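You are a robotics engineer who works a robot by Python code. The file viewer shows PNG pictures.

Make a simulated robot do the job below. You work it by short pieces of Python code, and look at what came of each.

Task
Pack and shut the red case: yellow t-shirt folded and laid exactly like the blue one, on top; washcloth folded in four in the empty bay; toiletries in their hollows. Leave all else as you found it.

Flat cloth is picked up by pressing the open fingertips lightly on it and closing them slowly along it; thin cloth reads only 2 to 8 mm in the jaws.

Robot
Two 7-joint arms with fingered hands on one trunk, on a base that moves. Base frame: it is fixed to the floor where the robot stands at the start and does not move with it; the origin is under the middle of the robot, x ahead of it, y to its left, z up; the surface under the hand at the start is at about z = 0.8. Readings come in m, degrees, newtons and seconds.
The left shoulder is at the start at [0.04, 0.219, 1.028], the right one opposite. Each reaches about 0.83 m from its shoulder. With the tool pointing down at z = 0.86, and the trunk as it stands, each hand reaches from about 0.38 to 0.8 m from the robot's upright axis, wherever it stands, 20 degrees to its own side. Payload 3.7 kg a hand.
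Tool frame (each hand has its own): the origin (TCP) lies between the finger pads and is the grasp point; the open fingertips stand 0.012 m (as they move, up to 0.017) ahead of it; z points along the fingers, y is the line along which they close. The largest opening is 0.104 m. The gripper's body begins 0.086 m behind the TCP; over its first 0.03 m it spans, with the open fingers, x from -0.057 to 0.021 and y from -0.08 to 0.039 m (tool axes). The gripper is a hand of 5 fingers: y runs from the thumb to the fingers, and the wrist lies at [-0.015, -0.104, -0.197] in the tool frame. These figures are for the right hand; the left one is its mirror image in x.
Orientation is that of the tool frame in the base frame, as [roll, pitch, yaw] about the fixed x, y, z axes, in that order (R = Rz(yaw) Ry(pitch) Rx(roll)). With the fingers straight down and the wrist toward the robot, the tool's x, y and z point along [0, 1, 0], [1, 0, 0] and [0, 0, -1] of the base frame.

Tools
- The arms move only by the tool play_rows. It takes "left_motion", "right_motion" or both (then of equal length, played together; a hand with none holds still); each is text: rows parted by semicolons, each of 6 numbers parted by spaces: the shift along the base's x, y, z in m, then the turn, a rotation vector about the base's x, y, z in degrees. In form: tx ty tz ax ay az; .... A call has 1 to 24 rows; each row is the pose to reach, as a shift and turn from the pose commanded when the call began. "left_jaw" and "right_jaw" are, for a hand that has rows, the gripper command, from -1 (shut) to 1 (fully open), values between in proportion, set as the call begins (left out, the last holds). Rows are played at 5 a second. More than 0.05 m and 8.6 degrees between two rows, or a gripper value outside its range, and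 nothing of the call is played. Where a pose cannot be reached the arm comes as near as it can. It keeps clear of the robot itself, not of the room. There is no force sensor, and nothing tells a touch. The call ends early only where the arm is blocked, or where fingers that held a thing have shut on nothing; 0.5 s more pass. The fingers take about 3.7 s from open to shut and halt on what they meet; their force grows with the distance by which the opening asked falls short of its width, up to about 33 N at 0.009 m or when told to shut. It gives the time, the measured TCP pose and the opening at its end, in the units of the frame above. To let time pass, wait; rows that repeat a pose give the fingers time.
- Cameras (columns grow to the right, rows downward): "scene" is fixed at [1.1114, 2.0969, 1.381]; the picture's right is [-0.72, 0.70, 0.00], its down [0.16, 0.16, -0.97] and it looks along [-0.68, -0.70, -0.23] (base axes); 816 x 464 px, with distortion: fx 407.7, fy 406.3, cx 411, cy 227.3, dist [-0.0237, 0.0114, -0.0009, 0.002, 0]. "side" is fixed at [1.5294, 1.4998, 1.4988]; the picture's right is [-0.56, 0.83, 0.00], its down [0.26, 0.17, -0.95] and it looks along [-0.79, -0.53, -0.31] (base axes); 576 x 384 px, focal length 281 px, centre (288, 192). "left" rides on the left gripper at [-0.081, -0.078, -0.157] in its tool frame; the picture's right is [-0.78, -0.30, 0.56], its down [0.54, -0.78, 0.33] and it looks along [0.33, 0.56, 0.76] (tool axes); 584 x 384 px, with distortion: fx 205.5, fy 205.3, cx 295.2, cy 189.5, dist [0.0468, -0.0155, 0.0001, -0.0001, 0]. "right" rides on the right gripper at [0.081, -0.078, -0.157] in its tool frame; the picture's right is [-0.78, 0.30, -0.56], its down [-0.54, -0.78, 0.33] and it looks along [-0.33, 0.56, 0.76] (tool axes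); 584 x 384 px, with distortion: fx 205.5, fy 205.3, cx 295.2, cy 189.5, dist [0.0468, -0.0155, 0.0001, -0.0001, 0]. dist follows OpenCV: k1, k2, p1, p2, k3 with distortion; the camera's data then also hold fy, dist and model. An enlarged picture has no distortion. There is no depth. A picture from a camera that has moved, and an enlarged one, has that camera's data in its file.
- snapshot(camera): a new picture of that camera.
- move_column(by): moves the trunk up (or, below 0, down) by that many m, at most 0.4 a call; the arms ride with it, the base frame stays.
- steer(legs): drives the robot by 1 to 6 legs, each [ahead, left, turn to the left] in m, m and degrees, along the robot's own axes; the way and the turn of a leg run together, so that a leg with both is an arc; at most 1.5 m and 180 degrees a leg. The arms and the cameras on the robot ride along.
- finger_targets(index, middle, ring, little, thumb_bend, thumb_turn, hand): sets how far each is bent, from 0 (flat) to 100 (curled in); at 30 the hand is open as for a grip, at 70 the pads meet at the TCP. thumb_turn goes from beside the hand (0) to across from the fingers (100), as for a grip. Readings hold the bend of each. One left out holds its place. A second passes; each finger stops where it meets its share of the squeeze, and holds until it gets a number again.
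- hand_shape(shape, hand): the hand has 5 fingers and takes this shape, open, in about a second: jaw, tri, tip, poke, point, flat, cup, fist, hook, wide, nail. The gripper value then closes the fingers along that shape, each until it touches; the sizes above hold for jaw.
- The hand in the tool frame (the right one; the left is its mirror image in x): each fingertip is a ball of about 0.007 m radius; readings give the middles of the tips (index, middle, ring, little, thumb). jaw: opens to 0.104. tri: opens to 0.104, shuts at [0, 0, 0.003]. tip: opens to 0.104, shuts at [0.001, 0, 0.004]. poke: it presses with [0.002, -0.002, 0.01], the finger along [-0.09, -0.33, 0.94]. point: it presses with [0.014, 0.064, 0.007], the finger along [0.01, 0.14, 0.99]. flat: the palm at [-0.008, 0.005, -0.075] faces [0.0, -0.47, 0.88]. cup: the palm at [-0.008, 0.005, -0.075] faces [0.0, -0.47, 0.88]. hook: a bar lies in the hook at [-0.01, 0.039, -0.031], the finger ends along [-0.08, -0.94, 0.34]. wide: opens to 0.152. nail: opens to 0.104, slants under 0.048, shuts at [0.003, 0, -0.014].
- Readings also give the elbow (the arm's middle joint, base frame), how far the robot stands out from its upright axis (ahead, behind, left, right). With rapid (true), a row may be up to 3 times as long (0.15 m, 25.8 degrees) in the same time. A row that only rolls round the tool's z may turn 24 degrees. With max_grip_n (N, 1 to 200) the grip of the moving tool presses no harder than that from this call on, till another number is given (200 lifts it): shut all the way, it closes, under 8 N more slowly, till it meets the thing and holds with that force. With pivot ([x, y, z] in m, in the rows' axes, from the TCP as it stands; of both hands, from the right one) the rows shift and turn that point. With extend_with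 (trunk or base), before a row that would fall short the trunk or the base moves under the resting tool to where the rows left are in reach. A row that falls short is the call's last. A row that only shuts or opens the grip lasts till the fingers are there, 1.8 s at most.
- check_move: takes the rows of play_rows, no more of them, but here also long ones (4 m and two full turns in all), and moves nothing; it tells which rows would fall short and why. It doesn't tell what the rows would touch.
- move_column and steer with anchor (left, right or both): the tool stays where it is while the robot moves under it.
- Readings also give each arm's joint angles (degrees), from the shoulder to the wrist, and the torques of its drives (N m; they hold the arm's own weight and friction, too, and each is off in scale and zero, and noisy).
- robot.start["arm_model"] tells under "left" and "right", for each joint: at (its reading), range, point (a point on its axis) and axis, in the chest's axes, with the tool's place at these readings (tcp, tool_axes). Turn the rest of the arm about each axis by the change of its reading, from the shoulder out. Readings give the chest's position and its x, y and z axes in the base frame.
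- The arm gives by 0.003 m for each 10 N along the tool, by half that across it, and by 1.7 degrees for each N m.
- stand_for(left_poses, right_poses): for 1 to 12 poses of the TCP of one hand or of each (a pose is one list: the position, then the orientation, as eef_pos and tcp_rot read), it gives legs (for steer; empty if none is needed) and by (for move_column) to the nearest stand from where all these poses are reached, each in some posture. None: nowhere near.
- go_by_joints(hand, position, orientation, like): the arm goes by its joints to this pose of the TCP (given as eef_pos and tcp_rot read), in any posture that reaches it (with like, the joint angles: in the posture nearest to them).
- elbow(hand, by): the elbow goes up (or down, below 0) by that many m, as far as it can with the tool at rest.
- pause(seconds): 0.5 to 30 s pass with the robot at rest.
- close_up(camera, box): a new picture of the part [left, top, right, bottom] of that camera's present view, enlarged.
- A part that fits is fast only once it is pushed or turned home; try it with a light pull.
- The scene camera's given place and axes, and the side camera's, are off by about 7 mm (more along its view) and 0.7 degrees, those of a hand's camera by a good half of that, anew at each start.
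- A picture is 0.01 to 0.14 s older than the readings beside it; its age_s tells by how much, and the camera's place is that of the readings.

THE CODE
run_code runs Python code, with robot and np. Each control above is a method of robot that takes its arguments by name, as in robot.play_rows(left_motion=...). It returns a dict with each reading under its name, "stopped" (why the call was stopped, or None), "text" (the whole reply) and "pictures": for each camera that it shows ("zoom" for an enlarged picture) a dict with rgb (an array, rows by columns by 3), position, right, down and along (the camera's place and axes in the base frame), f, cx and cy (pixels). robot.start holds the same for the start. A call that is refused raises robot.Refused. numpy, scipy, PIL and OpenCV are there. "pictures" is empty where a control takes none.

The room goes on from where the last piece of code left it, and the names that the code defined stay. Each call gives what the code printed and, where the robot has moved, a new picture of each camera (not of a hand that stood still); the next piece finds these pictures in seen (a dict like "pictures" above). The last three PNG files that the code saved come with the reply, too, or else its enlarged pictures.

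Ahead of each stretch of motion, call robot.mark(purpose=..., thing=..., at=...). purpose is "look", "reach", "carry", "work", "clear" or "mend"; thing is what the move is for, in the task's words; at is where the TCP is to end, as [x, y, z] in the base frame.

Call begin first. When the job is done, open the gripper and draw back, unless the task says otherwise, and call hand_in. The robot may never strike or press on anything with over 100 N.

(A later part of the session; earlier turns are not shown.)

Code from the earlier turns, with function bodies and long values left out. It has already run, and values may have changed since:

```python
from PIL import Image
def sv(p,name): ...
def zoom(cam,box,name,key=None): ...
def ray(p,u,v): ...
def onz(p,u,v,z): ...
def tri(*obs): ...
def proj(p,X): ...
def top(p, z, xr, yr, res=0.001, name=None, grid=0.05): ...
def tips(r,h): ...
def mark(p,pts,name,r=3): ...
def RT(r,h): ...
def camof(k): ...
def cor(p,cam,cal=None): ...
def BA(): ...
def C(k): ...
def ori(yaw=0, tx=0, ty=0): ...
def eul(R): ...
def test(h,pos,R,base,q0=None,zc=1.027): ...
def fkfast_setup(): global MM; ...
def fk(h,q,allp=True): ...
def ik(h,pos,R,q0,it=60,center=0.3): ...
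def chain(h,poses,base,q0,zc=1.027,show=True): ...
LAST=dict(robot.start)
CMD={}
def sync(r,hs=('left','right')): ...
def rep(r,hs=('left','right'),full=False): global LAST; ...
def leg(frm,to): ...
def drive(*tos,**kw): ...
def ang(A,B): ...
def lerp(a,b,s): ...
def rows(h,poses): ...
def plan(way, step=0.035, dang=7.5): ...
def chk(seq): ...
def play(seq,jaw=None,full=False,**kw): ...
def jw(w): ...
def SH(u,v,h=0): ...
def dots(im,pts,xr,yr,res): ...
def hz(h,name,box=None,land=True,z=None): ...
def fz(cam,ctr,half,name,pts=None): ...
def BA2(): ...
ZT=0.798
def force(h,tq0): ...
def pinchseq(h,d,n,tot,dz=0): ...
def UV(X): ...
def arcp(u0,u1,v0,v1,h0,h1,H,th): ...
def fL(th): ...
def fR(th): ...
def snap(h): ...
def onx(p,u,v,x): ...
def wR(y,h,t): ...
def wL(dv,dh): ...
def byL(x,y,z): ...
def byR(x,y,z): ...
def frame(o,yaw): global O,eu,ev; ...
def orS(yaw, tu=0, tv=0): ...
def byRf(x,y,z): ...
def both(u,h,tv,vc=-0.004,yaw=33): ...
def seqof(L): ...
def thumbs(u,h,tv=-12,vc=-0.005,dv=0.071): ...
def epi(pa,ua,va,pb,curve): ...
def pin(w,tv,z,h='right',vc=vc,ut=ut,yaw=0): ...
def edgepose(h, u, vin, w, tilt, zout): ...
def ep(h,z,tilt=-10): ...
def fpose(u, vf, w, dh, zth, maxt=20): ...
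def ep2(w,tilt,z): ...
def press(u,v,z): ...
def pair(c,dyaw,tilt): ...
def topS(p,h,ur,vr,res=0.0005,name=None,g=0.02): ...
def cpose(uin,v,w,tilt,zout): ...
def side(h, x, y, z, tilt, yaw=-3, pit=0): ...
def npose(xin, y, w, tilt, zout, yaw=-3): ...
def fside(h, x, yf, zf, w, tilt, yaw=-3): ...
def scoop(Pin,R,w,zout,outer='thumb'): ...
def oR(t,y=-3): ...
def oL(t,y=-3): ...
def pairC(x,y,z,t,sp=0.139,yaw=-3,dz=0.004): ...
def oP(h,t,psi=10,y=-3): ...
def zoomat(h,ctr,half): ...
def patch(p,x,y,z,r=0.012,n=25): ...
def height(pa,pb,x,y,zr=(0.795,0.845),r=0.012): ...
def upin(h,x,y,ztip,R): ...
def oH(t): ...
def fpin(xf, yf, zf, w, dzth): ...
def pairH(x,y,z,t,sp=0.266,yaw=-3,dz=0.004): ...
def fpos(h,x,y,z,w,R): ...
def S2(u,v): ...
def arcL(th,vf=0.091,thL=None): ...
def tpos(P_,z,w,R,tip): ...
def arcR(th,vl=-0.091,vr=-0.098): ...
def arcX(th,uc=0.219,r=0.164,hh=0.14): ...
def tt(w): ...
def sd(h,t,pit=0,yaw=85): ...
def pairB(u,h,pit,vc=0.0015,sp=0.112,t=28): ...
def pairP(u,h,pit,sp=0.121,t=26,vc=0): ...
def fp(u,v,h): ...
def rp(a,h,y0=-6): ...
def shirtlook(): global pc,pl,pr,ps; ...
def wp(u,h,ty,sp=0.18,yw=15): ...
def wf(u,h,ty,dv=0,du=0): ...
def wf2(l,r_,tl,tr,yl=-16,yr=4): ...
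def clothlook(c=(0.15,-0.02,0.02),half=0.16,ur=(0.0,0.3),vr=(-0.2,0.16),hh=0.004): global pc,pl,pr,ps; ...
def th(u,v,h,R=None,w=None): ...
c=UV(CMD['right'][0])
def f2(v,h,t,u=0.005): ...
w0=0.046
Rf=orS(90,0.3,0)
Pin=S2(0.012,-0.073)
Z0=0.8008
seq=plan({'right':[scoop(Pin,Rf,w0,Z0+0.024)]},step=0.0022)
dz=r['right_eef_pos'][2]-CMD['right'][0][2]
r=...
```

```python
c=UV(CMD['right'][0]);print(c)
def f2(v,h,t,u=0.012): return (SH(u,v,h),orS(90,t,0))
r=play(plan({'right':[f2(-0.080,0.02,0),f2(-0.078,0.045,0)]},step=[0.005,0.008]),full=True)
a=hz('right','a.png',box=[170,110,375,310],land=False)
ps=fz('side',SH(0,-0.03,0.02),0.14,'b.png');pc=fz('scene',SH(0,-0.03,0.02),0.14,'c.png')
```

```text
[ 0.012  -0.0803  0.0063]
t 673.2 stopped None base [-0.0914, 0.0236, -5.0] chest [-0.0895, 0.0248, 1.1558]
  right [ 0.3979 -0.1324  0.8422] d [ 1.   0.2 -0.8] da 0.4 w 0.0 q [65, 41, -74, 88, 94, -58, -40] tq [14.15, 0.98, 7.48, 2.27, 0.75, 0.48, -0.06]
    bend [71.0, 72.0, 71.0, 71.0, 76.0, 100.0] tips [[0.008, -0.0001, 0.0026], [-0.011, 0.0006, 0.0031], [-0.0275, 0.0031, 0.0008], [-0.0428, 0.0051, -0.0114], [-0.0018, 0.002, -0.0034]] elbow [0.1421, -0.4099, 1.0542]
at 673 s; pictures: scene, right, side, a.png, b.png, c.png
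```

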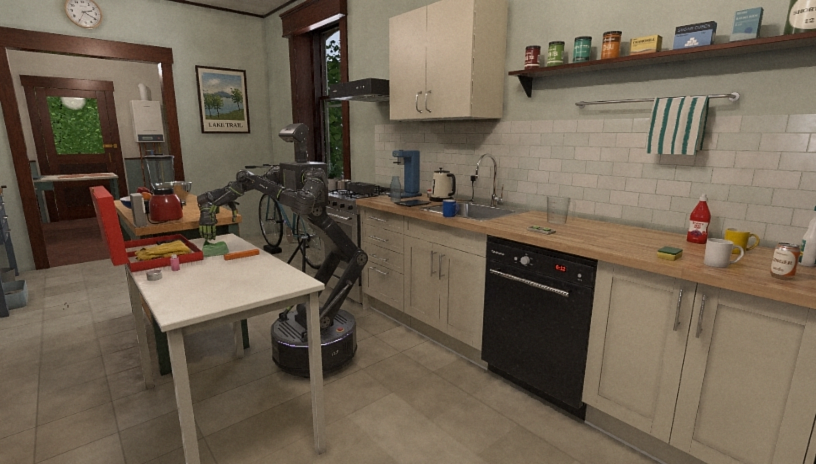

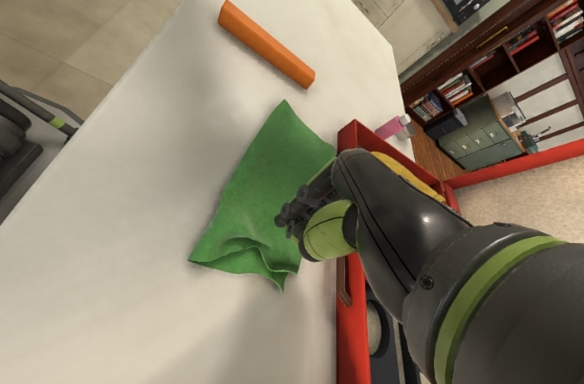

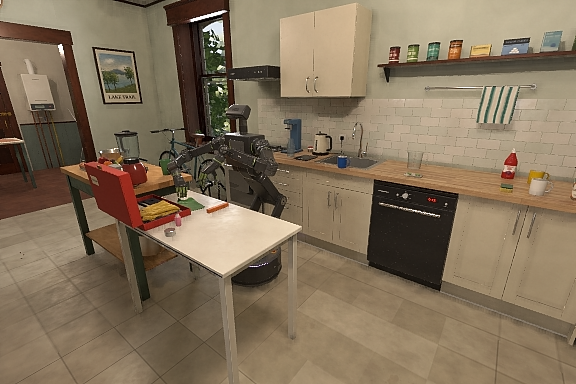

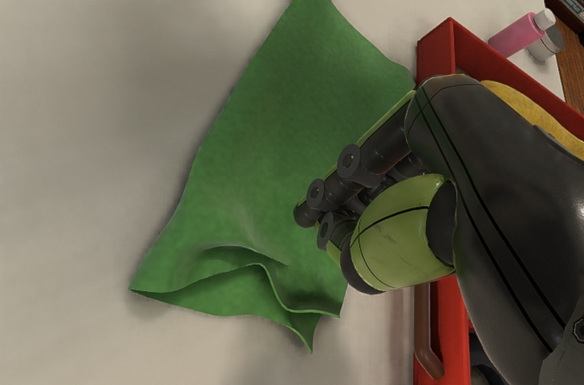

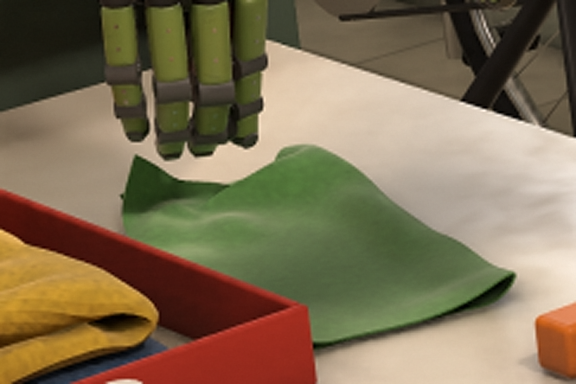

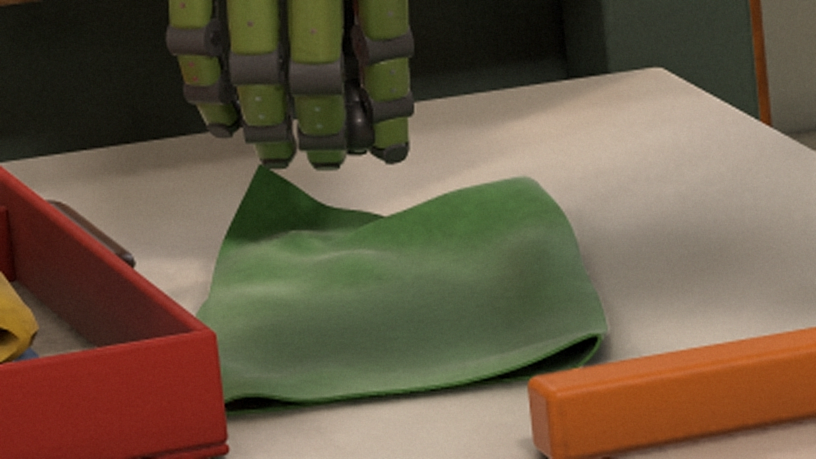

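```python
pl=snap('left');pr=snap('right')
a=topS(pl,0.002,(-0.10,0.12),(-0.16,0.16),0.0005,None,0.02);b=topS(pr,0.002,(-0.10,0.12),(-0.16,0.16),0.0005,None,0.02)
Image.fromarray(np.hstack([a,b])).save('a.png')
b=hz('right','b.png',box=[175,195,325,305],land=False)
c=zoomat('left',SH(0,-0.04,0.01),0.12);Image.fromarray(c['rgb']).save('c.png')
```

```text
at 673 s; pictures: a.png, b.png, c.png
```

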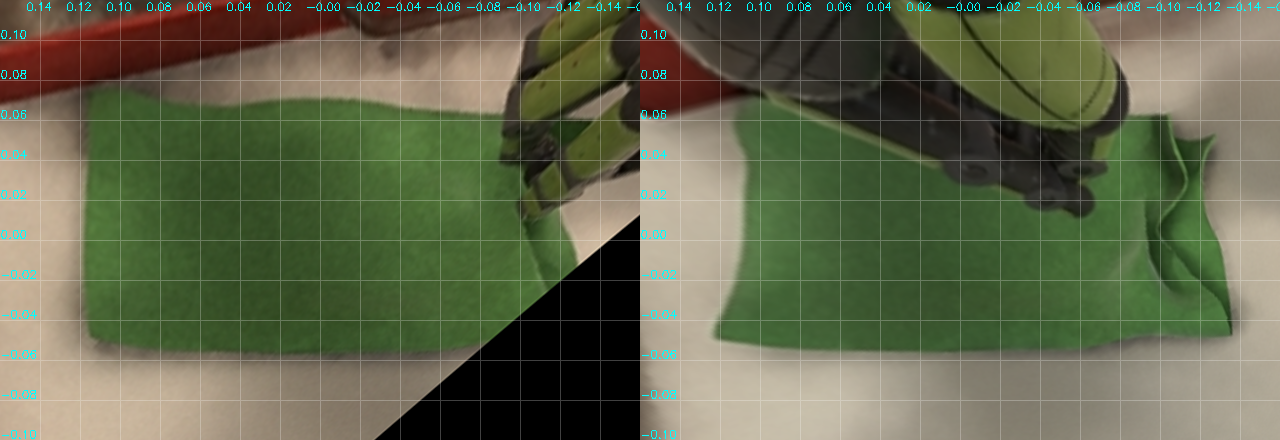

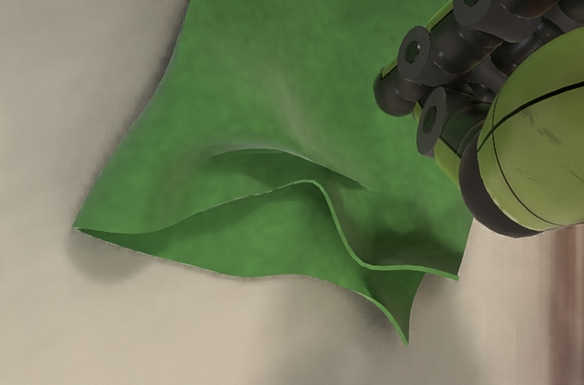

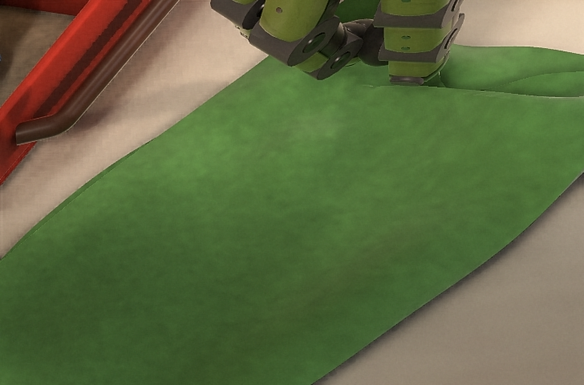

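```python
robot.mark(purpose='mend',thing='washcloth',at=SH(0.008,-0.08,0.01).tolist())
w0=0.051;Rf=orS(90,1.0,0);Pin=S2(0.008,-0.070);Z0=0.8012
seq=plan({'right':[scoop(Pin,Rf,w0,Z0+0.032)]},step=0.0016);seq['right']=seq['right'][-11:] if len(seq['right'])>11 else seq['right'];print(len(seq['right']))
r=play(seq,jaw={'right':jw(w0)})
r=play(plan({'right':[scoop(Pin,Rf,w0,Z0+0.006),scoop(Pin,Rf,w0,Z0)]},step=[0.009,0.003]))
dz=r['right_eef_pos'][2]-CMD['right'][0][2];print('dz',dz)
print([UV(t).round(4) for t in tips(LAST,'right')])
a=hz('right','a.png',box=[190,160,350,300],land=False)
if dz>=0.001:
    robot.mark(purpose='work',thing='washcloth',at=SH(0.005,0.08,0.02).tolist())
    r=play({'right':[scoop(Pin,Rf,max(0.018,w0-0.0056*(k+0.3)),Z0) for k in range(7)]},jaw={'right':jw(0.018)},full=True)
    print([UV(t).round(4) for t in tips(LAST,'right')])
a=hz('right','b.png',box=[190,160,350,300],land=False)
pc=fz('scene',SH(0,-0.06,0.02),0.10,'c.png')
```

```text
11
t 675.6 stopped None base [-0.0914, 0.0236, -5.0] chest [-0.0896, 0.0246, 1.1558]
  right [ 0.3867 -0.1551  0.837 ] d [ 0.7  0.1 -0.3] da 0.3 w 0.0513 q [63, 45, -72, 90, 96, -58, -44] tq [12.63, 1.91, 8.28, 1.61, 0.81, 0.3, -0.09]
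t 677.0 stopped None base [-0.0914, 0.0236, -5.0] chest [-0.0901, 0.0248, 1.1559]
  right [ 0.387  -0.1553  0.8073] d [ 1.  -0.1  2. ] da 0.4 w 0.0513 q [60, 44, -73, 87, 95, -56, -46] tq [12.38, 1.7, 5.87, 2.2, 0.41, 0.19, -0.09]
dz 0.0020289667561316227
[array([ 0.003 , -0.0692,  0.0059]), array([ 0.0202, -0.0696,  0.0066]), array([ 0.0371, -0.0703,  0.0094]), array([ 0.0509, -0.0677,  0.0214]), array([ 0.0073, -0.1361,  0.0063])]
t 679.4 stopped None base [-0.0914, 0.0236, -5.0] chest [-0.0901, 0.0247, 1.1559]
  right [ 0.3916 -0.1397  0.8067] d [ 0.9 -0.3  1.7] da 0.4 w 0.0105 q [60, 41, -73, 86, 94, -56, -45] tq [11.37, 0.82, 5.89, 1.78, 0.37, 0.25, -0.13]
    bend [69.0, 67.0, 70.0, 70.0, 66.0, 100.0] tips [[0.0057, 0.0093, 0.0033], [-0.0111, 0.011, 0.0035], [-0.0278, 0.0075, 0.0003], [-0.042, 0.0079, -0.0122], [0.0003, -0.0121, 0.0019]] elbow [0.1311, -0.4099, 1.0359]
[array([ 0.0033, -0.0769,  0.0056]), array([ 0.0201, -0.0753,  0.0053]), array([ 0.0368, -0.079 ,  0.0084]), array([ 0.051 , -0.0788,  0.0209]), array([ 0.0086, -0.0984,  0.0066])]
at 680 s; pictures: scene, right, side, a.png, b.png, c.png
```

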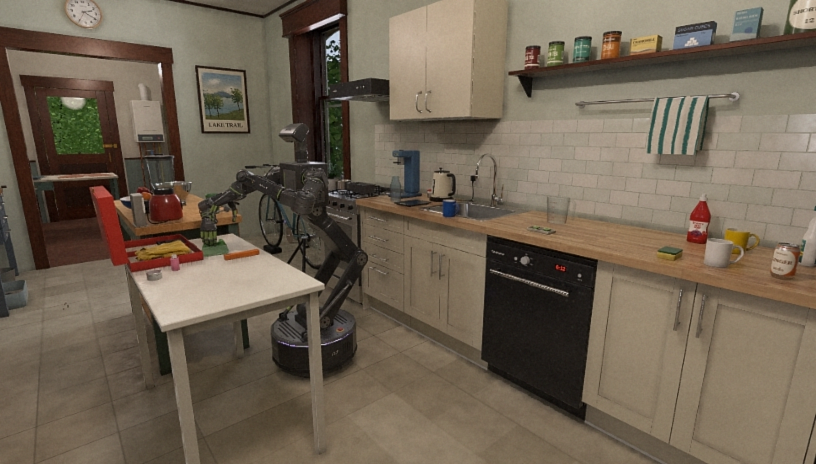

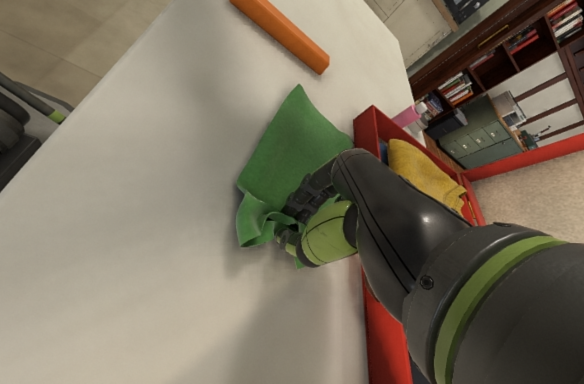

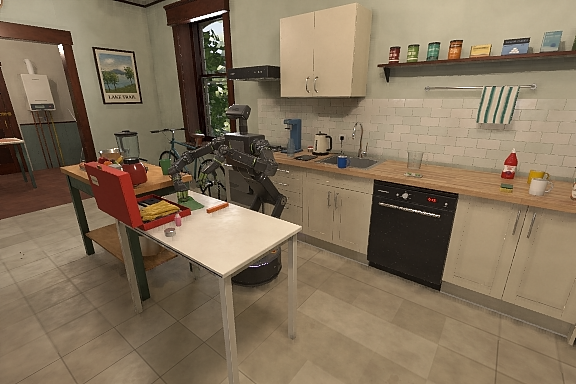

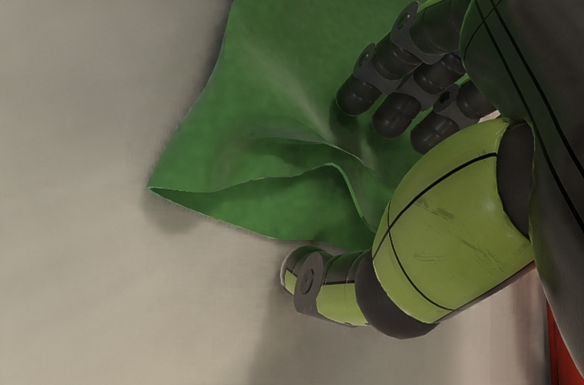

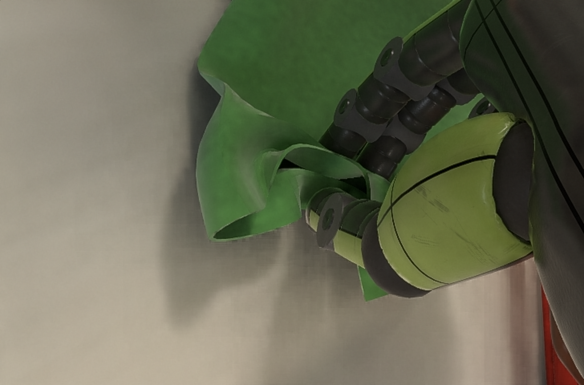

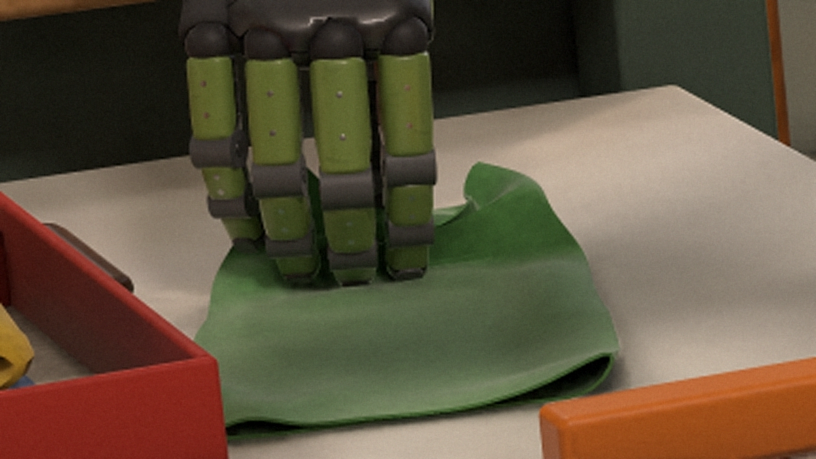

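```python
Pin2=S2(0.008,-0.075)
seq={'right':[scoop(Pin2,orS(90,t,0),w,Z0+0.001) for t,w in [(5,0.012),(9,0.008),(12,0.003),(13,0),(13,0),(13,0)]]}
r=play(seq,jaw={'right':-1},full=True)
def f2(v,h,t,u=0.008): return (SH(u,v,h),orS(90,t,0))
r=play(plan({'right':[f2(-0.082,0.02,12),f2(-0.078,0.045,8)]},step=[0.005,0.008]),full=True)
a=hz('right','a.png',box=[170,110,375,310],land=False)
ps=fz('side',SH(0,-0.03,0.02),0.14,'b.png');pc=fz('scene',SH(0,-0.03,0.02),0.14,'c.png')
```

```text
t 681.2 stopped None base [-0.0914, 0.0236, -5.0] chest [-0.0897, 0.0246, 1.1558]
  right [ 0.3925 -0.1365  0.8074] d [ 0.8 -0.4  0.2] da 0.2 w 0.0011 q [52, 44, -66, 85, 105, -51, -58] tq [12.54, 2.79, 7.53, 2.51, 0.87, 0.26, -0.09]
    bend [68.0, 70.0, 71.0, 71.0, 69.0, 100.0] tips [[0.0048, 0.0094, 0.0043], [-0.0137, 0.0073, 0.0024], [-0.027, 0.0021, 0.0011], [-0.0424, 0.0033, -0.0125], [-0.0024, -0.0032, 0.0]] elbow [0.1069, -0.4191, 1.0151]
t 683.2 stopped None base [-0.0914, 0.0236, -5.0] chest [-0.0893, 0.0248, 1.156]
  right [ 0.3939 -0.1314  0.843 ] d [ 0.8  0.1 -0. ] da 0.1 w 0.0 q [60, 44, -70, 89, 100, -54, -48] tq [13.76, 2.86, 7.58, 2.83, 0.83, 0.46, -0.09]
    bend [67.0, 70.0, 71.0, 71.0, 70.0, 100.0] tips [[0.0073, 0.009, 0.0048], [-0.0106, 0.0066, 0.0044], [-0.0277, 0.0005, 0.001], [-0.0431, 0.0028, -0.0113], [-0.0001, -0.0029, 0.0011]] elbow [0.123, -0.4211, 1.0412]
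at 683 s; pictures: scene, right, side, a.png, b.png, c.png
```

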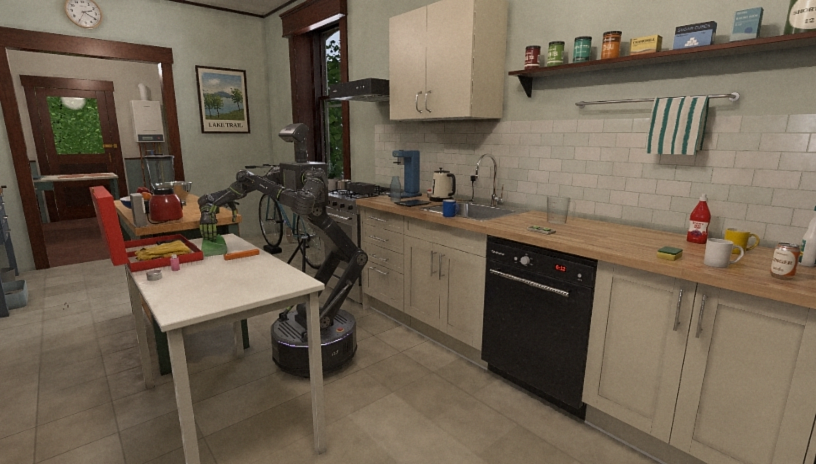

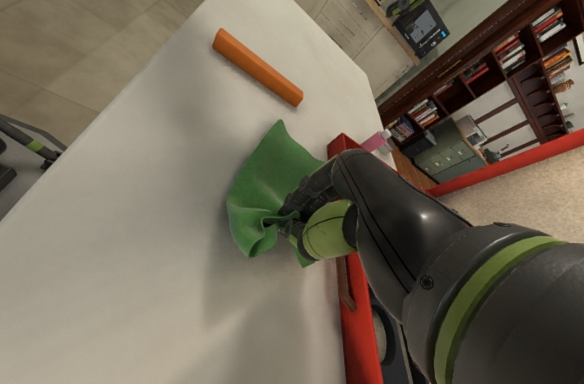

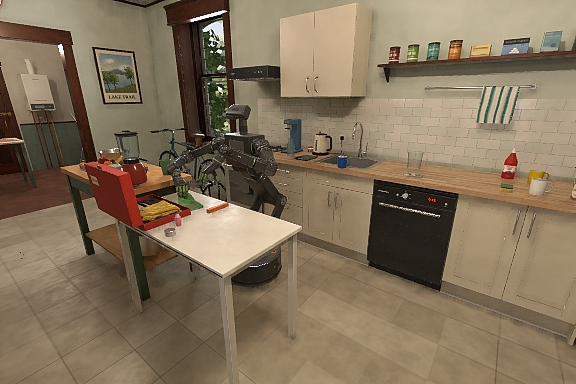

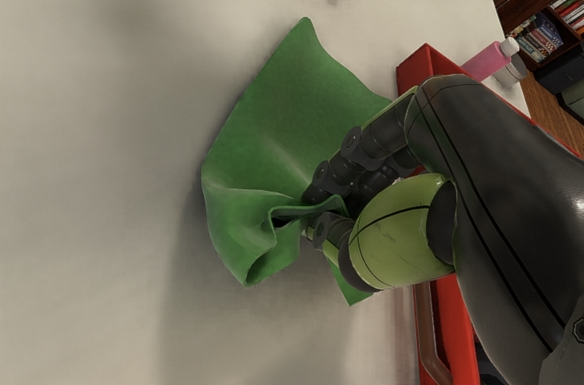

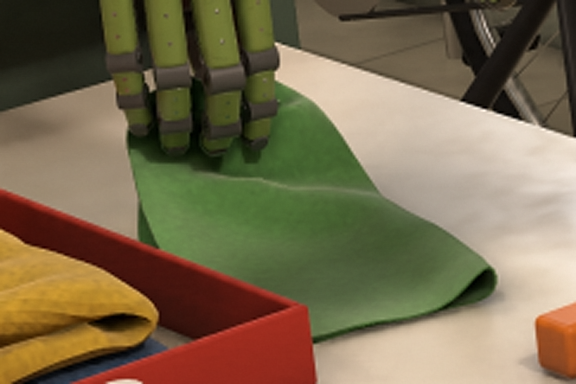

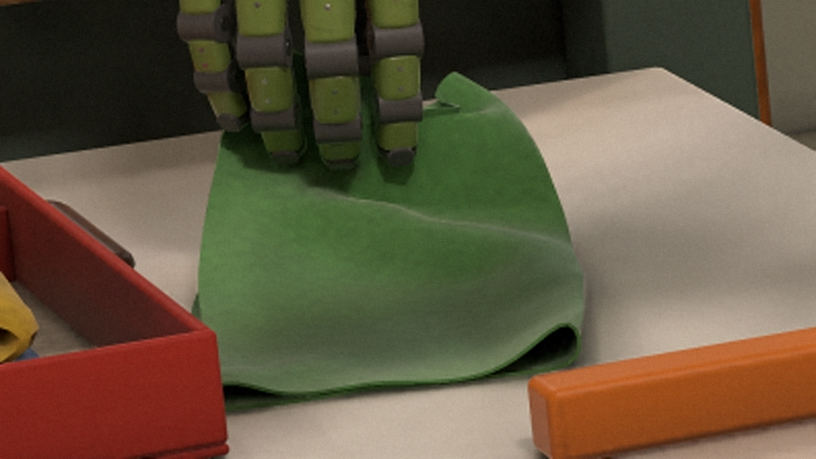

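```python
way={'right':[f2(-0.068,0.068,4,0.006),f2(-0.045,0.082,-3,0.005),f2(-0.015,0.078,-12,0.004),f2(0.012,0.062,-20,0.004)]}
seq=plan(way,step=0.011,dang=4);chk(seq)
r=play(seq)
clothlook((0,0.02,0.02),0.14,(-0.12,0.12),(-0.14,0.18),0.002)
```

```text
every row is in reach
right fingertips at the last pose, as now bent (base frame): [[0.411, -0.036, 0.852], [0.428, -0.042, 0.854], [0.443, -0.051, 0.859], [0.459, -0.05, 0.87], [0.415, -0.047, 0.86]]
t 686.1 stopped None base [-0.0914, 0.0236, -5.0] chest [-0.0892, 0.0253, 1.1568]
  right [ 0.4155 -0.0434  0.8601] d [0.5 0.7 0.1] da 0.2 w 0.0 q [77, 17, -84, 75, 84, -73, -22] tq [15.91, -1.02, 7.56, 1.09, 0.46, 0.24, -0.11]
at 686 s; pictures: scene, right, side, a.png, b.png, c.png
```

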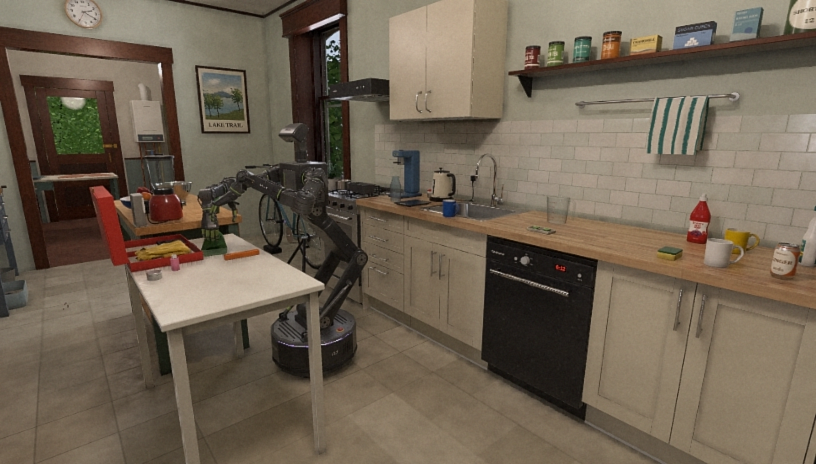

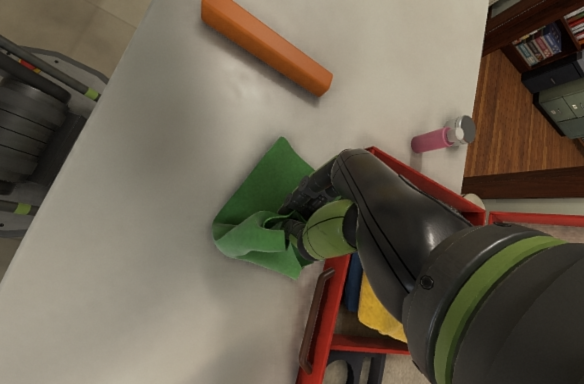

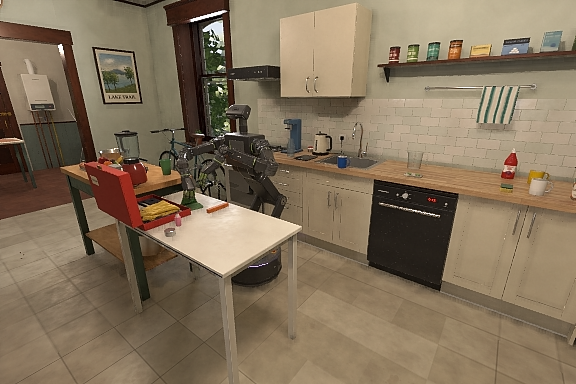

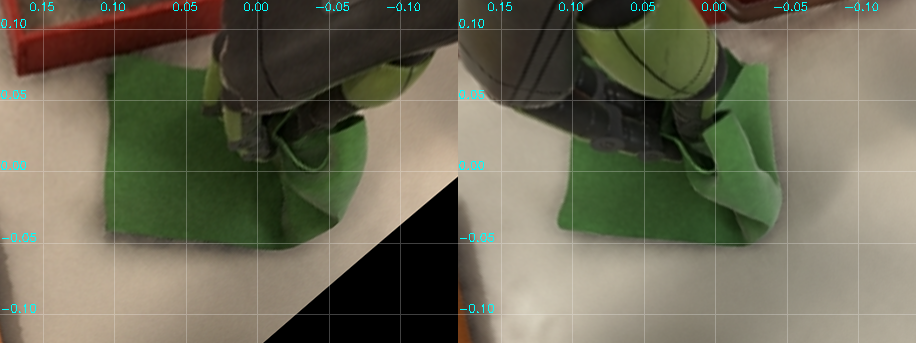

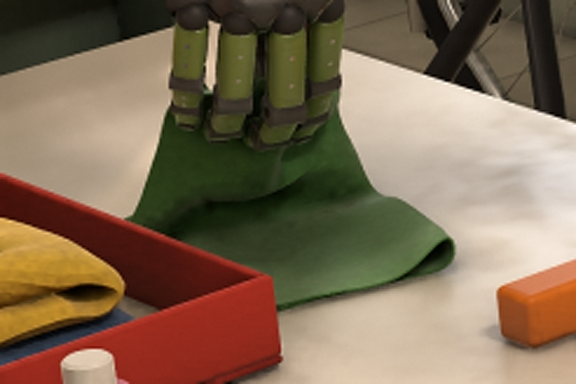

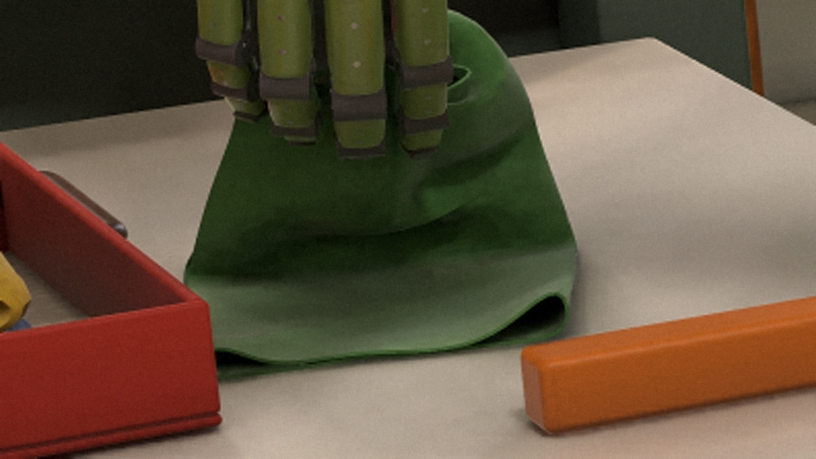

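```python
way={'right':[f2(0.038,0.046,-26,0.010),f2(0.056,0.026,-29,0.014)]}
seq=plan(way,step=0.008,dang=4);chk(seq)
r=play(seq)
print([UV(t).round(3) for t in tips(LAST,'right')])
clothlook((0,0.04,0.02),0.12,(-0.12,0.12),(-0.14,0.18),0.004)
```

```text
every row is in reach
right fingertips at the last pose, as now bent (base frame): [[0.433, 0.002, 0.815], [0.45, -0.004, 0.817], [0.465, -0.012, 0.823], [0.481, -0.009, 0.833], [0.437, -0.008, 0.824]]
t 688.2 stopped None base [-0.0914, 0.0236, -5.0] chest [-0.0891, 0.0263, 1.1567]
  right [ 0.4379 -0.0046  0.8236] d [ 0.8  0.2 -0.4] da 0.2 w 0.0 q [77, 0, -87, 52, 81, -76, -27] tq [16.46, -2.03, 6.06, 1.26, 0.29, 0.11, -0.15]
[array([0.007, 0.062, 0.017]), array([0.025, 0.06 , 0.019]), array([0.042, 0.056, 0.024]), array([0.058, 0.064, 0.034]), array([0.015, 0.053, 0.026])]
at 688 s; pictures: scene, right, side, a.png, b.png, c.png
```

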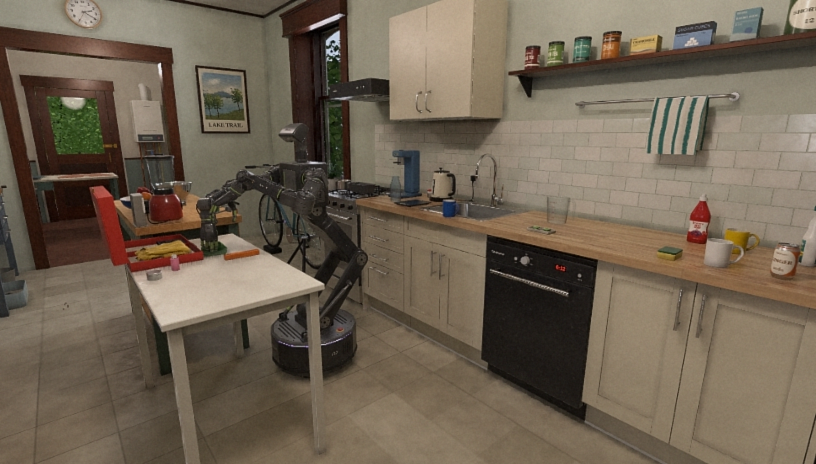

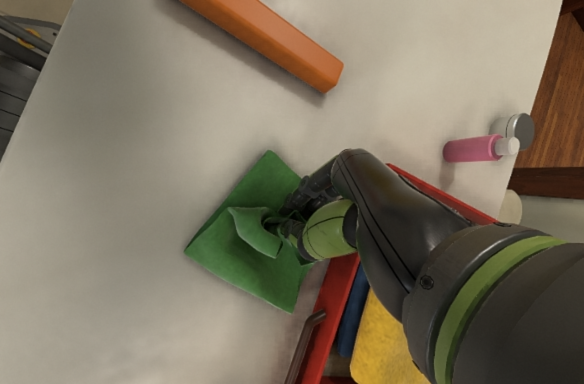

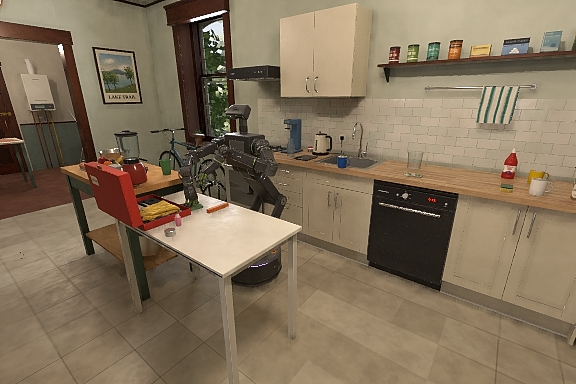

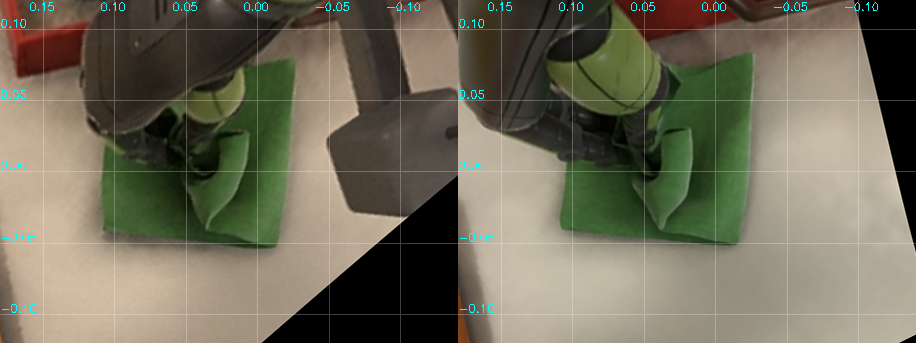

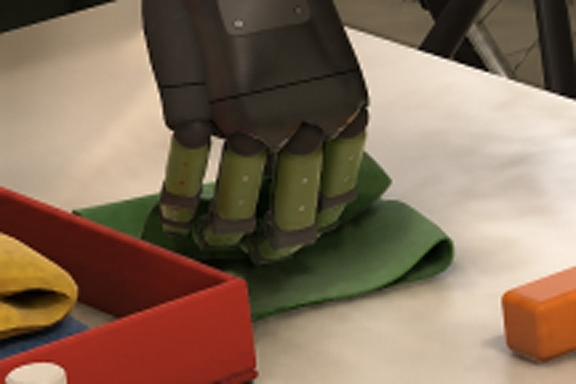

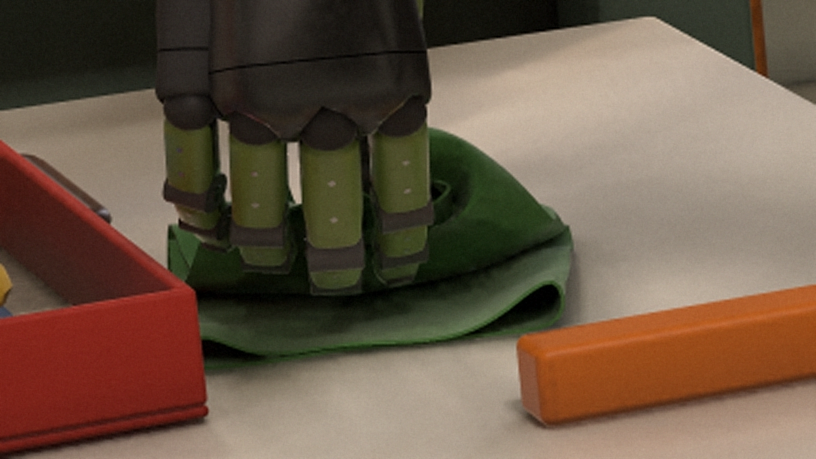

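```python
Pt=S2(0.014,0.050)
seq={'right':[tpos(Pt,ZT+0.025,min(0.034,0.0056*(k+0.5)),orS(90,-29+6*(k+1),0),'thumb') for k in range(8)]}
r=play(seq,jaw={'right':jw(0.034)})
if r['stopped']: sync(LAST)
print([UV(t).round(3) for t in tips(LAST,'right')])
clothlook((0,0.04,0.02),0.12,(-0.12,0.12),(-0.14,0.18),0.006)
```

```text
t 690.6 stopped None base [-0.0914, 0.0236, -5.0] chest [-0.0892, 0.0252, 1.1562]
  right [0.4423 0.0109 0.8339] d [ 0.7  0.5 -0.3] da 0.2 w 0.0262 q [57, 23, -66, 75, 97, -46, -50] tq [15.91, -0.15, 6.91, 3.79, 0.77, 0.46, -0.07]
[array([0.008, 0.093, 0.038]), array([0.025, 0.092, 0.039]), array([0.042, 0.087, 0.041]), array([0.057, 0.084, 0.054]), array([0.015, 0.057, 0.028])]
at 691 s; pictures: scene, right, side, a.png, b.png, c.png
```

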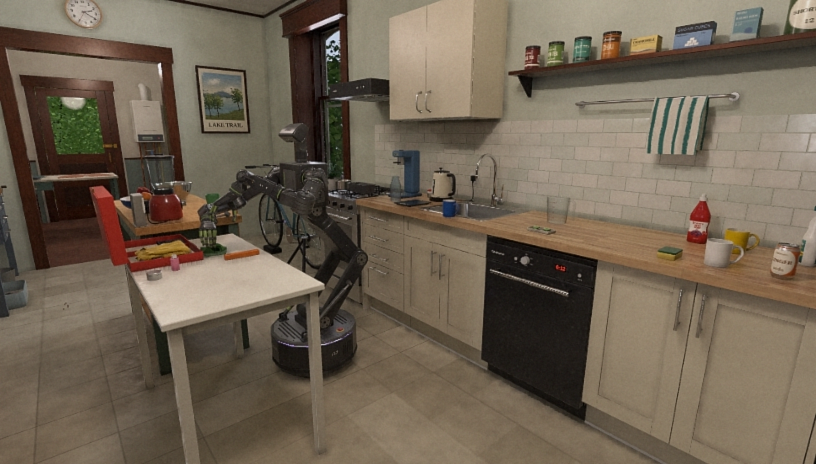

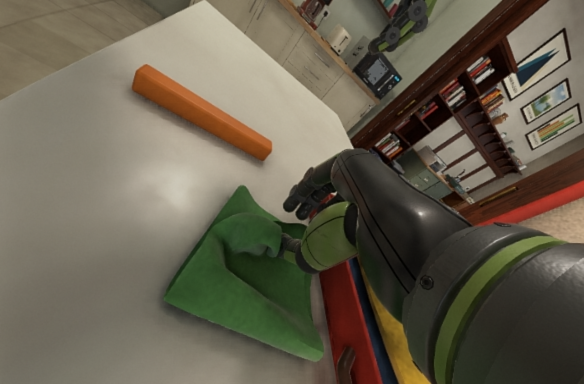

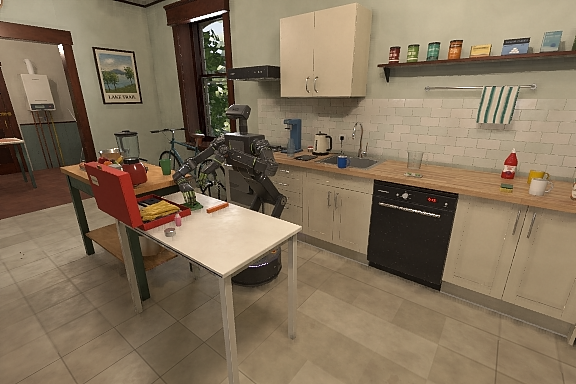

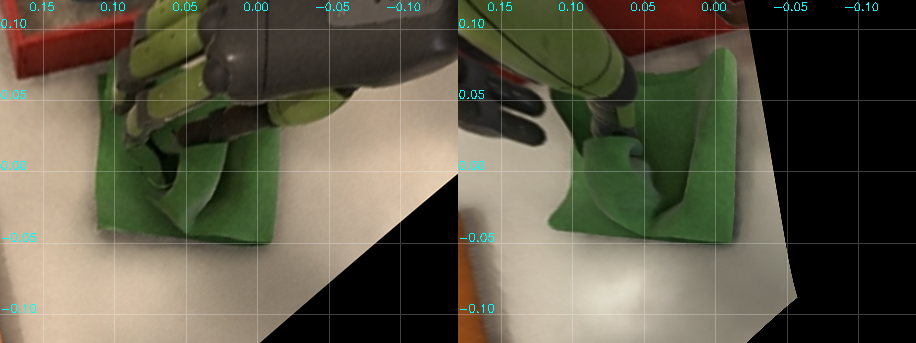

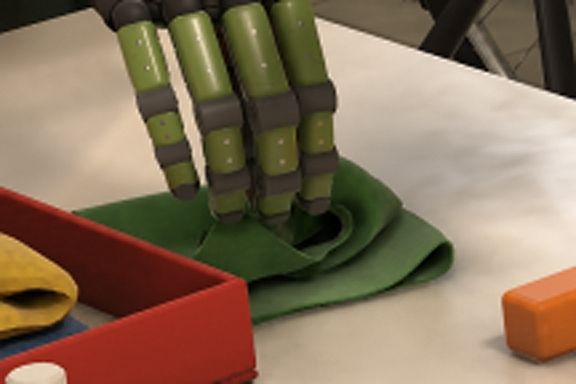

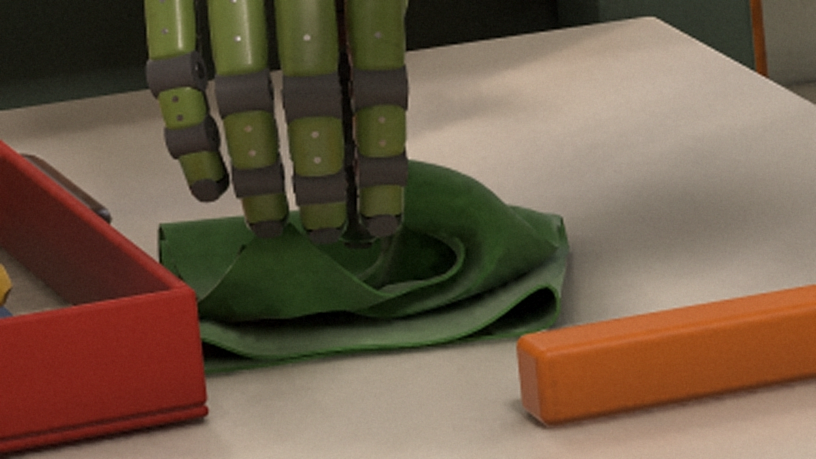

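```python
a=hz('right','a.png',box=[170,170,330,300],land=False)
b=zoomat('left',SH(0,0.05,0.02),0.07);mark(b,[tips(LAST,'right')[4]],'b.png')
pc=fz('side',SH(0,0.05,0.02),0.06,'c.png')
```

```text
at 691 s; pictures: a.png, b.png, c.png
```

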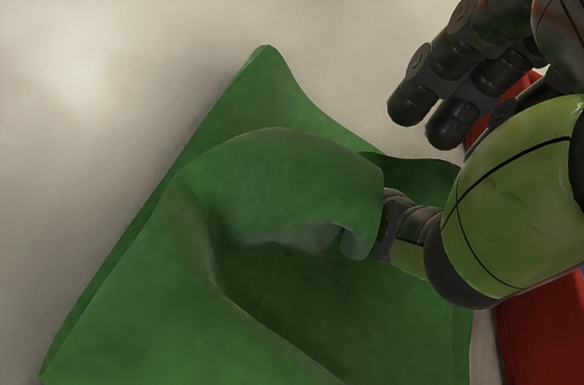

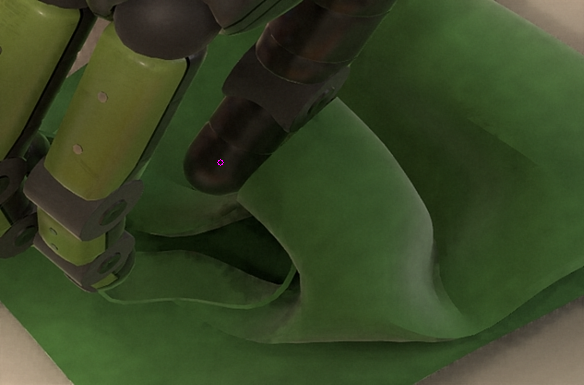

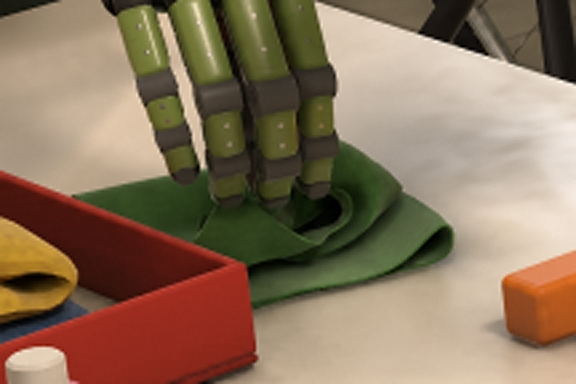

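```python
wq=LAST['right_width'];Rq=orS(90,16,0)
def tq(u,v,h): return tpos(S2(u,v),ZT+h,wq,Rq,'thumb')
way={'right':[tq(0.022,0.045,0.025),tq(0.015,0.044,0.021),tq(-0.008,0.058,0.021),tq(-0.034,0.088,0.022),tq(-0.036,0.092,0.035)]}
r=play(plan(way,step=0.007))
print([UV(t).round(3) for t in tips(LAST,'right')])
clothlook((0,0.04,0.02),0.12,(-0.12,0.12),(-0.14,0.18),0.008)
```

```text
t 694.2 stopped None base [-0.0914, 0.0236, -5.0] chest [-0.0894, 0.0253, 1.1563]
  right [0.4056 0.0629 0.8414] d [ 0.8  1.  -0.6] da 0.5 w 0.0335 q [59, 21, -73, 84, 84, -42, -30] tq [14.32, -1.39, 7.63, 2.64, 0.75, 0.65, -0.11]
[array([-0.041,  0.136,  0.047]), array([-0.025,  0.136,  0.046]), array([-0.008,  0.135,  0.051]), array([0.007, 0.133, 0.062]), array([-0.036,  0.089,  0.034])]
at 694 s; pictures: scene, right, side, a.png, b.png, c.png
```

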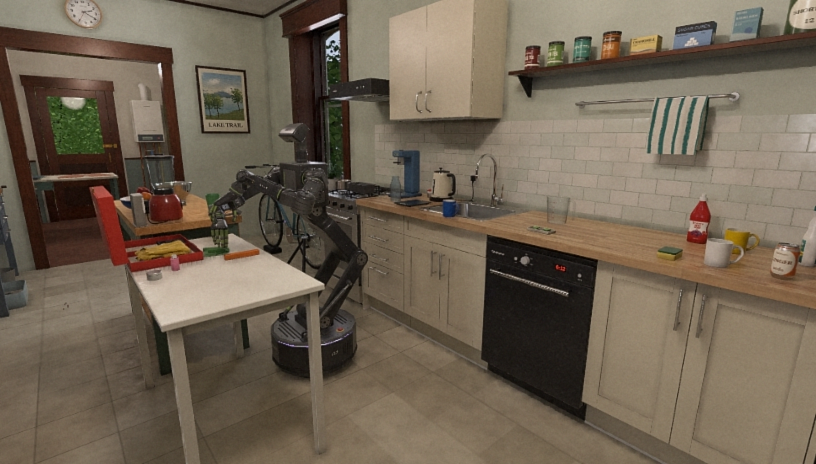

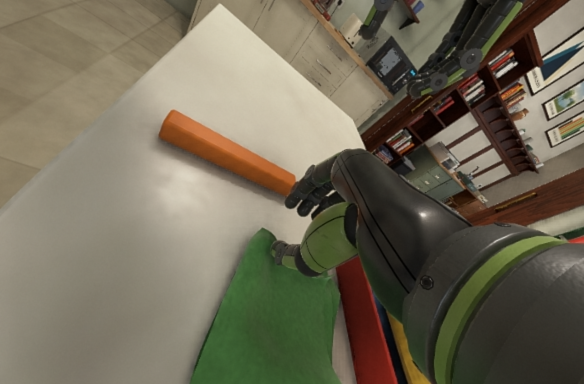

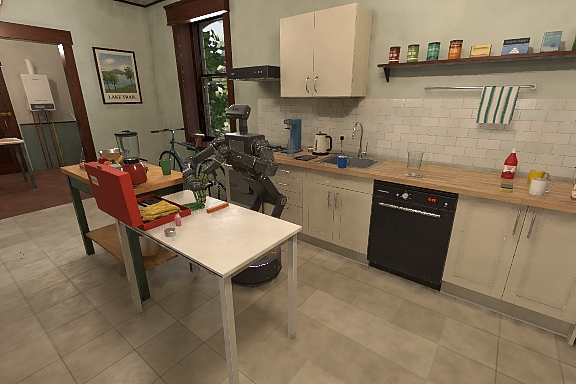

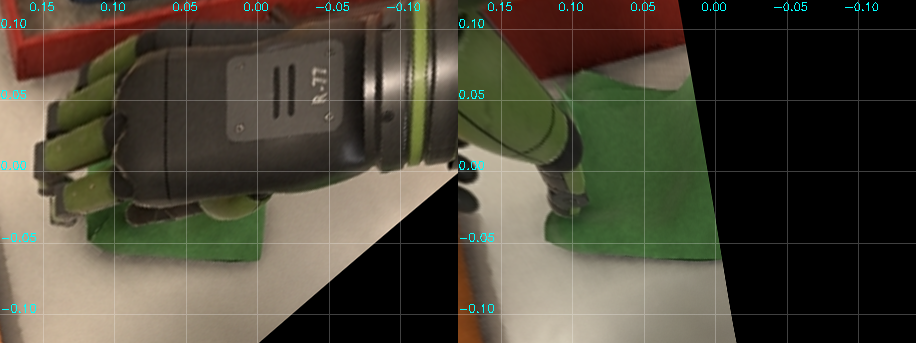

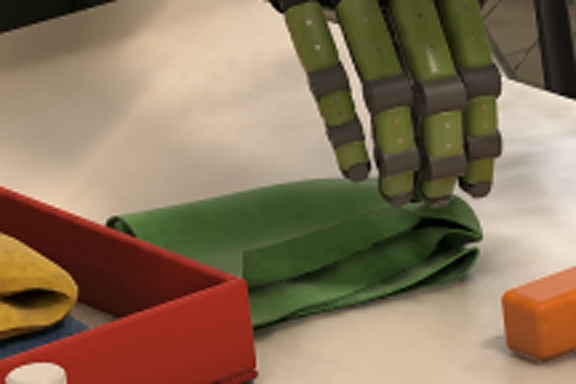

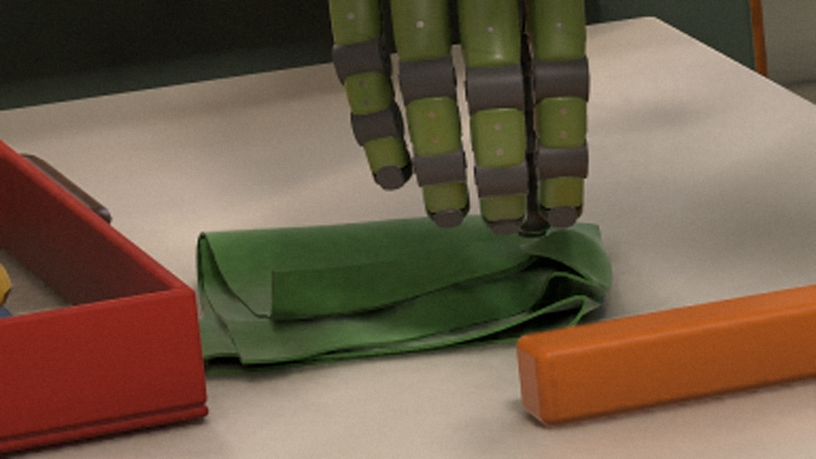

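```python
for nm,o in [('strip top',[(ps,244,252),(pc,272,272)]),('strip bot',[(ps,244,283),(pc,272,320)]),('crease far',[(ps,107,222),(pc,199,236)]),('near L',[(ps,481,235),(pc,604,285)])]:
    X,e=tri(*o);print(nm,UV(X).round(3),e)
ps=fz('side',SH(0.02,0.06,0.01),0.07,'b.png');pc=fz('scene',SH(0.02,0.06,0.01),0.07,'c.png')
a=hz('right','a.png',box=[170,200,400,384],land=False)
```

```text
strip top [0.044 0.102 0.029] [0.0002, 0.0002]
strip bot [0.045 0.1   0.013] [0.0011, 0.0011]
crease far [0.064 0.    0.017] [0.0009, 0.0009]
near L [-0.053  0.107  0.013] [0.0002, 0.0002]
at 694 s; pictures: b.png, c.png, a.png
```

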